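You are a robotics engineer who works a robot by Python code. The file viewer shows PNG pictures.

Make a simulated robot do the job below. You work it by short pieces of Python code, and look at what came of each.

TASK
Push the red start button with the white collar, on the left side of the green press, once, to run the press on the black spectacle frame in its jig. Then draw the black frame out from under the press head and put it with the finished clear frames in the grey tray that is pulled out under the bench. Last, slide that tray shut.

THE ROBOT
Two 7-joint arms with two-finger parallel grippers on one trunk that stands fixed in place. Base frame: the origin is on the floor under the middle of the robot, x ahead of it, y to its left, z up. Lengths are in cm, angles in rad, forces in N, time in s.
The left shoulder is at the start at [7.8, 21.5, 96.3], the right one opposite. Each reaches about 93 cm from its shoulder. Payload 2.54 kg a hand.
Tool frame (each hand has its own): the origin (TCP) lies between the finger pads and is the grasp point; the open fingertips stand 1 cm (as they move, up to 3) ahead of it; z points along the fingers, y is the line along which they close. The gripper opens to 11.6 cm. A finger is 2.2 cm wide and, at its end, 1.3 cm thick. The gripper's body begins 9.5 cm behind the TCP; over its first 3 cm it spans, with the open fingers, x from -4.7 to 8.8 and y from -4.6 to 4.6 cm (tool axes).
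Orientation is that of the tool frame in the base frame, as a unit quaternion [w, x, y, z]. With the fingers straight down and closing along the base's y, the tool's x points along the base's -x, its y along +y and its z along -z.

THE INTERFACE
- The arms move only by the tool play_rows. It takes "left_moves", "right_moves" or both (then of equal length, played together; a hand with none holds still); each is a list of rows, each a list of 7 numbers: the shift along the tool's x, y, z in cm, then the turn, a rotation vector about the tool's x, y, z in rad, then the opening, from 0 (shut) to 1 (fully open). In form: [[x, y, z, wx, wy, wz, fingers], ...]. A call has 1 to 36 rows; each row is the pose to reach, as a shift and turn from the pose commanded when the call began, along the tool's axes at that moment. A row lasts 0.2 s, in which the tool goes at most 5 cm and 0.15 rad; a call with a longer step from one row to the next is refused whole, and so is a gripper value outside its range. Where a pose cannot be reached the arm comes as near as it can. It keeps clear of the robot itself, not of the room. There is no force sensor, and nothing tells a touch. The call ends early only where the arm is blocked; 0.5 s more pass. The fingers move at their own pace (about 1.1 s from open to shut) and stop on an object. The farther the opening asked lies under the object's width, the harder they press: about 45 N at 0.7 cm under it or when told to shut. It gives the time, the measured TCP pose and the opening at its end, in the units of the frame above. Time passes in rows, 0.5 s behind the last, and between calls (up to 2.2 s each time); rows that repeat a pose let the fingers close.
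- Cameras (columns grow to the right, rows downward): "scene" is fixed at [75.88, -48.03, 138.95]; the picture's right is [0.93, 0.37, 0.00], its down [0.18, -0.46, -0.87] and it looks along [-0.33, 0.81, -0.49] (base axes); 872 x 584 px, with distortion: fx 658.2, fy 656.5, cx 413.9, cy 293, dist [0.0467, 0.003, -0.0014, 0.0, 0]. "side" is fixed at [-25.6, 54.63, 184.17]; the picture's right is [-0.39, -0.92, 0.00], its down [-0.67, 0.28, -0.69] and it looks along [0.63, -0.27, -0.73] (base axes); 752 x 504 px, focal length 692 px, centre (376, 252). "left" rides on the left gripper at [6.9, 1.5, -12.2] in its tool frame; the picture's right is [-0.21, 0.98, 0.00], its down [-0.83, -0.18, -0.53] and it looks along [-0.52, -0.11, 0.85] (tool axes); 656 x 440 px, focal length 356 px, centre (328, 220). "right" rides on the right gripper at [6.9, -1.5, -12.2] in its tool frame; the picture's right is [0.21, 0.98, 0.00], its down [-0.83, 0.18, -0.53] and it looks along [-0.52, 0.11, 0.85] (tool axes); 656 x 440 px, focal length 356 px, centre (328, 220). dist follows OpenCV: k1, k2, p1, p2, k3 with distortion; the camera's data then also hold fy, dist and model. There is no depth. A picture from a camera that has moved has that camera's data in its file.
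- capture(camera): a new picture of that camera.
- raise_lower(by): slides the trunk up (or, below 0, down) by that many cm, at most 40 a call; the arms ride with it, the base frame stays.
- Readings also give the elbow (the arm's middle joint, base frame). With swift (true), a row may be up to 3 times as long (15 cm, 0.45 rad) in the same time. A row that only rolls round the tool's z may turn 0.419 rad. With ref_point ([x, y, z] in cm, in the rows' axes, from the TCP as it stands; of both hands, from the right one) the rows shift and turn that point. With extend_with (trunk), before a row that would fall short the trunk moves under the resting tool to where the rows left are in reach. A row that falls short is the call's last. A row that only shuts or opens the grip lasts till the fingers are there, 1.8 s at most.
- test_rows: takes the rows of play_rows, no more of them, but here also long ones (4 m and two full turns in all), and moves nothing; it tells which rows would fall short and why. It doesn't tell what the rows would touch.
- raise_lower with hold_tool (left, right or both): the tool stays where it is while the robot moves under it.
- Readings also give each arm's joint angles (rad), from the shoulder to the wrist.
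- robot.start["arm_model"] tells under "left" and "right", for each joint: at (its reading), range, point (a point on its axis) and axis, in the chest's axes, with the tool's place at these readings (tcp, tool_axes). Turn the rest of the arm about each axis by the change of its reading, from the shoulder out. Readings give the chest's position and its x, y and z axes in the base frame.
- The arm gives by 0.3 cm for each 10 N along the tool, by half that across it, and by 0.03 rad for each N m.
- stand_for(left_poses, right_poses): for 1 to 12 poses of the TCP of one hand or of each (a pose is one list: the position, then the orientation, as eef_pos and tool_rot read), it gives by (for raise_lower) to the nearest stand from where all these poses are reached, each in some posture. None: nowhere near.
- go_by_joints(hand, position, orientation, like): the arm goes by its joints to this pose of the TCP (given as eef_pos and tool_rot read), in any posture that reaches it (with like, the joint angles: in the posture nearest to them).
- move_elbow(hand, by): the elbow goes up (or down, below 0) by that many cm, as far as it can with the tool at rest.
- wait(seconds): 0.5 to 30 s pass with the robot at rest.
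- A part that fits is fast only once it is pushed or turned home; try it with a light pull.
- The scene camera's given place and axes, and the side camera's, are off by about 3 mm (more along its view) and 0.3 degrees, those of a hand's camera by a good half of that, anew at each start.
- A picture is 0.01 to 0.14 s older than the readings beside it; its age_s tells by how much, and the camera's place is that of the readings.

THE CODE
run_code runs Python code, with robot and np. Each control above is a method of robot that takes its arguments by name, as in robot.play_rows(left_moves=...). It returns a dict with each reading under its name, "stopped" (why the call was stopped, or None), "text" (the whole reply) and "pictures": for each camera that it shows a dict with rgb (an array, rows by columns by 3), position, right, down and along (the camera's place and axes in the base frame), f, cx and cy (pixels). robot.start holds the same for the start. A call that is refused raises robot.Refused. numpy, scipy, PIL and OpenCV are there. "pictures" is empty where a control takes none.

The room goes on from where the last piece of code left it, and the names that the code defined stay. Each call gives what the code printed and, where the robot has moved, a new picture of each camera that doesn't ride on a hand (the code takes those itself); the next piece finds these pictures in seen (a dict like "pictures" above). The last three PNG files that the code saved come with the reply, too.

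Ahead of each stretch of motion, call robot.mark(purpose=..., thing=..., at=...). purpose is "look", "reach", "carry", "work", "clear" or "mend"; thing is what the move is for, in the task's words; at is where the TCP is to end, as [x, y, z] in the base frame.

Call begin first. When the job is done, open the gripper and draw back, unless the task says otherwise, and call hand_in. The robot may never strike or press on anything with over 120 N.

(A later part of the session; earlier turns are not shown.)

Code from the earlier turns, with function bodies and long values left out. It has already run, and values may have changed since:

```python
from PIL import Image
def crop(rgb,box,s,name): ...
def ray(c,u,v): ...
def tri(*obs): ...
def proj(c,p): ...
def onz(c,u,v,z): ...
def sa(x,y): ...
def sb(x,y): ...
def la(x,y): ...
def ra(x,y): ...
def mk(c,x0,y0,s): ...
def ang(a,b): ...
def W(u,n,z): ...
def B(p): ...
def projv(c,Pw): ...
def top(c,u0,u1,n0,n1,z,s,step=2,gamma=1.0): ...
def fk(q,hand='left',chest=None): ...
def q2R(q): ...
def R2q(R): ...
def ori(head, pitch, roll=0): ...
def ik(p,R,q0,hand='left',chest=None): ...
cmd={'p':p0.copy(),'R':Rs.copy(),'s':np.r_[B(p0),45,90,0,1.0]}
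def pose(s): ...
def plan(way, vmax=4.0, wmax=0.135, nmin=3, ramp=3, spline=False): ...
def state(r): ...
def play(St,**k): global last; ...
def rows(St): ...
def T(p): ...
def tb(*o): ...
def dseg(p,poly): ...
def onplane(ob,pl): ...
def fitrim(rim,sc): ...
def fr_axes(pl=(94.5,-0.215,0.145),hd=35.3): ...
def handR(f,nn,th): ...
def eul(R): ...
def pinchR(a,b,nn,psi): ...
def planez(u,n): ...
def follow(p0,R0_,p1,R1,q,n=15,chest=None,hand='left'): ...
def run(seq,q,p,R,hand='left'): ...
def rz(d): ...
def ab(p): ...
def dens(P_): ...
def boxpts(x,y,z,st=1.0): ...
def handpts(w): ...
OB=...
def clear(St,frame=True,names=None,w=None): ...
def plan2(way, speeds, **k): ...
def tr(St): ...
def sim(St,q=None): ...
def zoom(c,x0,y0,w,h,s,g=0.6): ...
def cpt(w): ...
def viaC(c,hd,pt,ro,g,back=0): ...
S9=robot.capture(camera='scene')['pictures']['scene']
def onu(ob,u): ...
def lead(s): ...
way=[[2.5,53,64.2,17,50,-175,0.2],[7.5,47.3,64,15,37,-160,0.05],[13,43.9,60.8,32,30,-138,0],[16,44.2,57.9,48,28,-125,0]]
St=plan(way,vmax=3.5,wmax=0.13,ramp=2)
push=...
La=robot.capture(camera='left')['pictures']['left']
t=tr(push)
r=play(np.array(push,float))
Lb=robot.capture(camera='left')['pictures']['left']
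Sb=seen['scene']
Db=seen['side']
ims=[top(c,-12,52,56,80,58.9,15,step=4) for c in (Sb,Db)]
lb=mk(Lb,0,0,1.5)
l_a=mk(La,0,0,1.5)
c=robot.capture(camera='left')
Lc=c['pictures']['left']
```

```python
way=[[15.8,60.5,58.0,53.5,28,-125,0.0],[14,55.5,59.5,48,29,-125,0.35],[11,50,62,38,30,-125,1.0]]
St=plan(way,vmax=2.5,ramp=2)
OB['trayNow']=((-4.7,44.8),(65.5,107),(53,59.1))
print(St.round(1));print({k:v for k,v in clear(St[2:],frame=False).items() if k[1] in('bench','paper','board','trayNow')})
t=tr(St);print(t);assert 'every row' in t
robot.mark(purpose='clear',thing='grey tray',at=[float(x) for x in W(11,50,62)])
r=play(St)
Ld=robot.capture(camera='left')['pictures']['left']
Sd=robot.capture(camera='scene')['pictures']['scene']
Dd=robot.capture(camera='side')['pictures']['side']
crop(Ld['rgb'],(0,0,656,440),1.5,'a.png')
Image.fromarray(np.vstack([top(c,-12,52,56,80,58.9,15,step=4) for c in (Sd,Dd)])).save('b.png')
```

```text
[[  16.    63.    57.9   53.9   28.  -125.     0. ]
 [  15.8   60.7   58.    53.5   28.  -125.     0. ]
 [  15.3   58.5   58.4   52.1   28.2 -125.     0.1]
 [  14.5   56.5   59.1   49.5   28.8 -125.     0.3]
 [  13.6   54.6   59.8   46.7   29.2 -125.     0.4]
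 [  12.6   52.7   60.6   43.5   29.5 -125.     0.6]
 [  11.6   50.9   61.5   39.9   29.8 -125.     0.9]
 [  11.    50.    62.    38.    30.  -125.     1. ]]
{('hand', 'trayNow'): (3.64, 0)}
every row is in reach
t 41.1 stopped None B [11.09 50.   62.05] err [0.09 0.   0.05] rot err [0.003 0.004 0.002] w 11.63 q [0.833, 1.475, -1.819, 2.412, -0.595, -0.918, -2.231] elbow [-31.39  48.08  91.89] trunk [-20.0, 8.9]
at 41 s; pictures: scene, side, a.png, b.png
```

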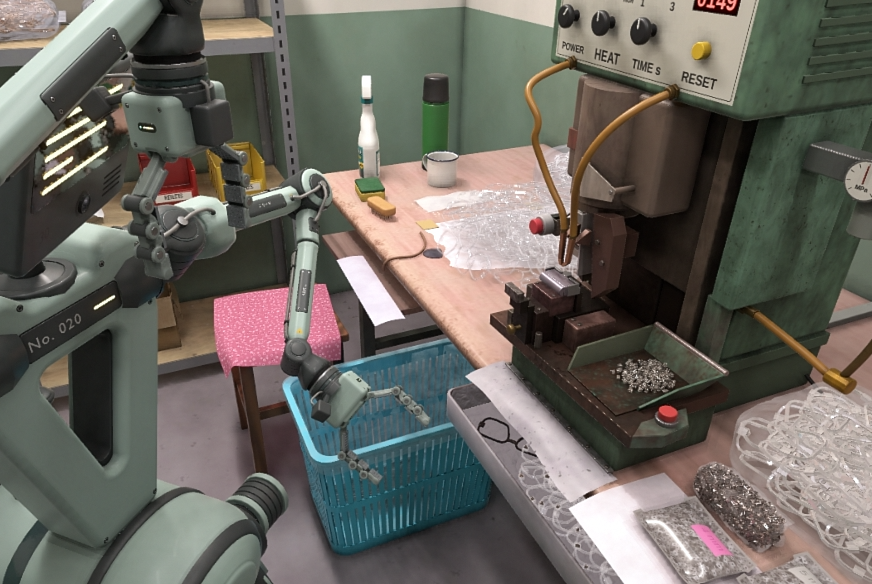

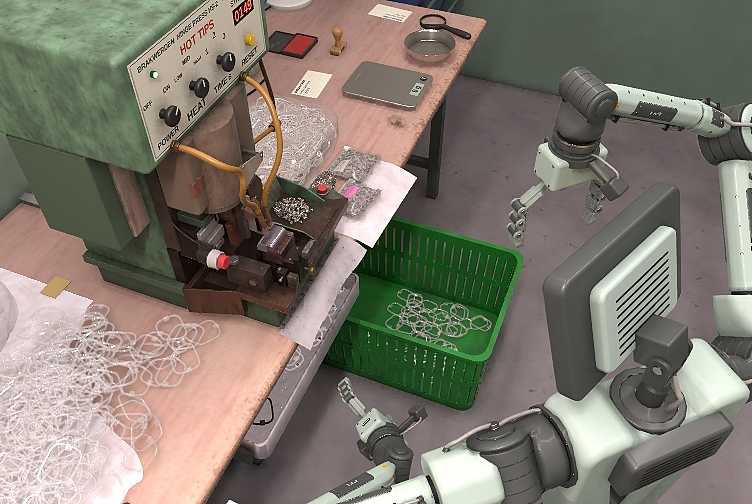

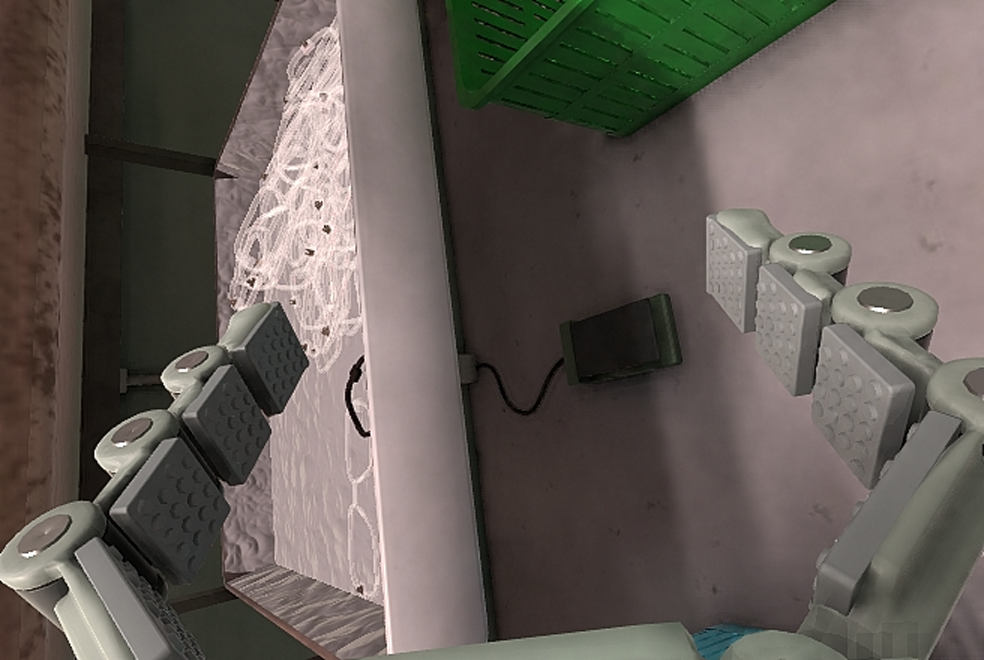

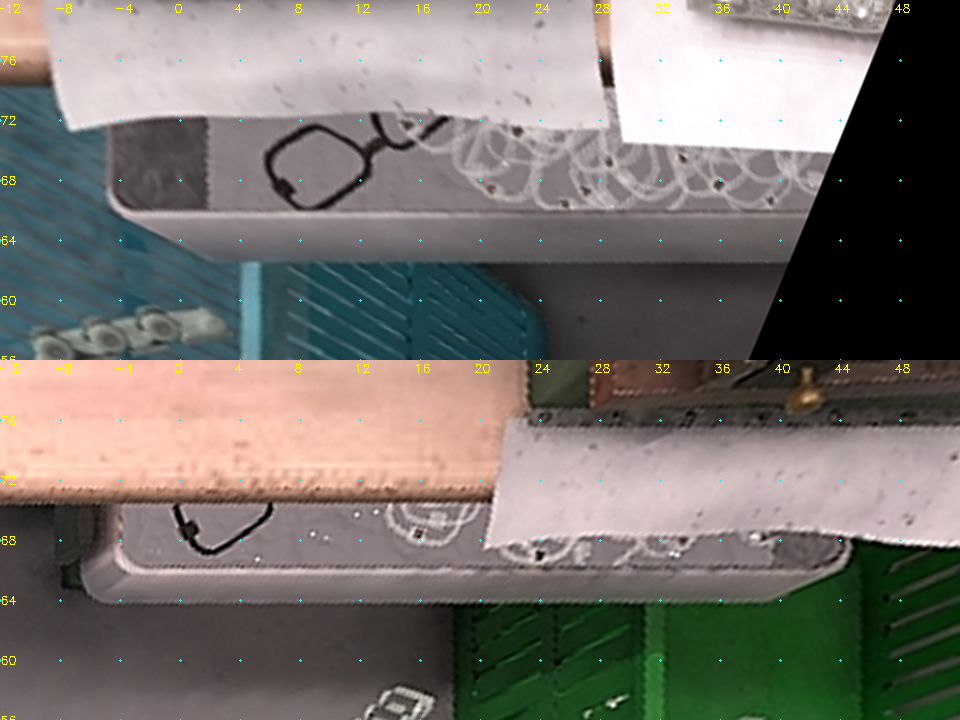

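Request:
hand_in()

```text
Handed in.
```

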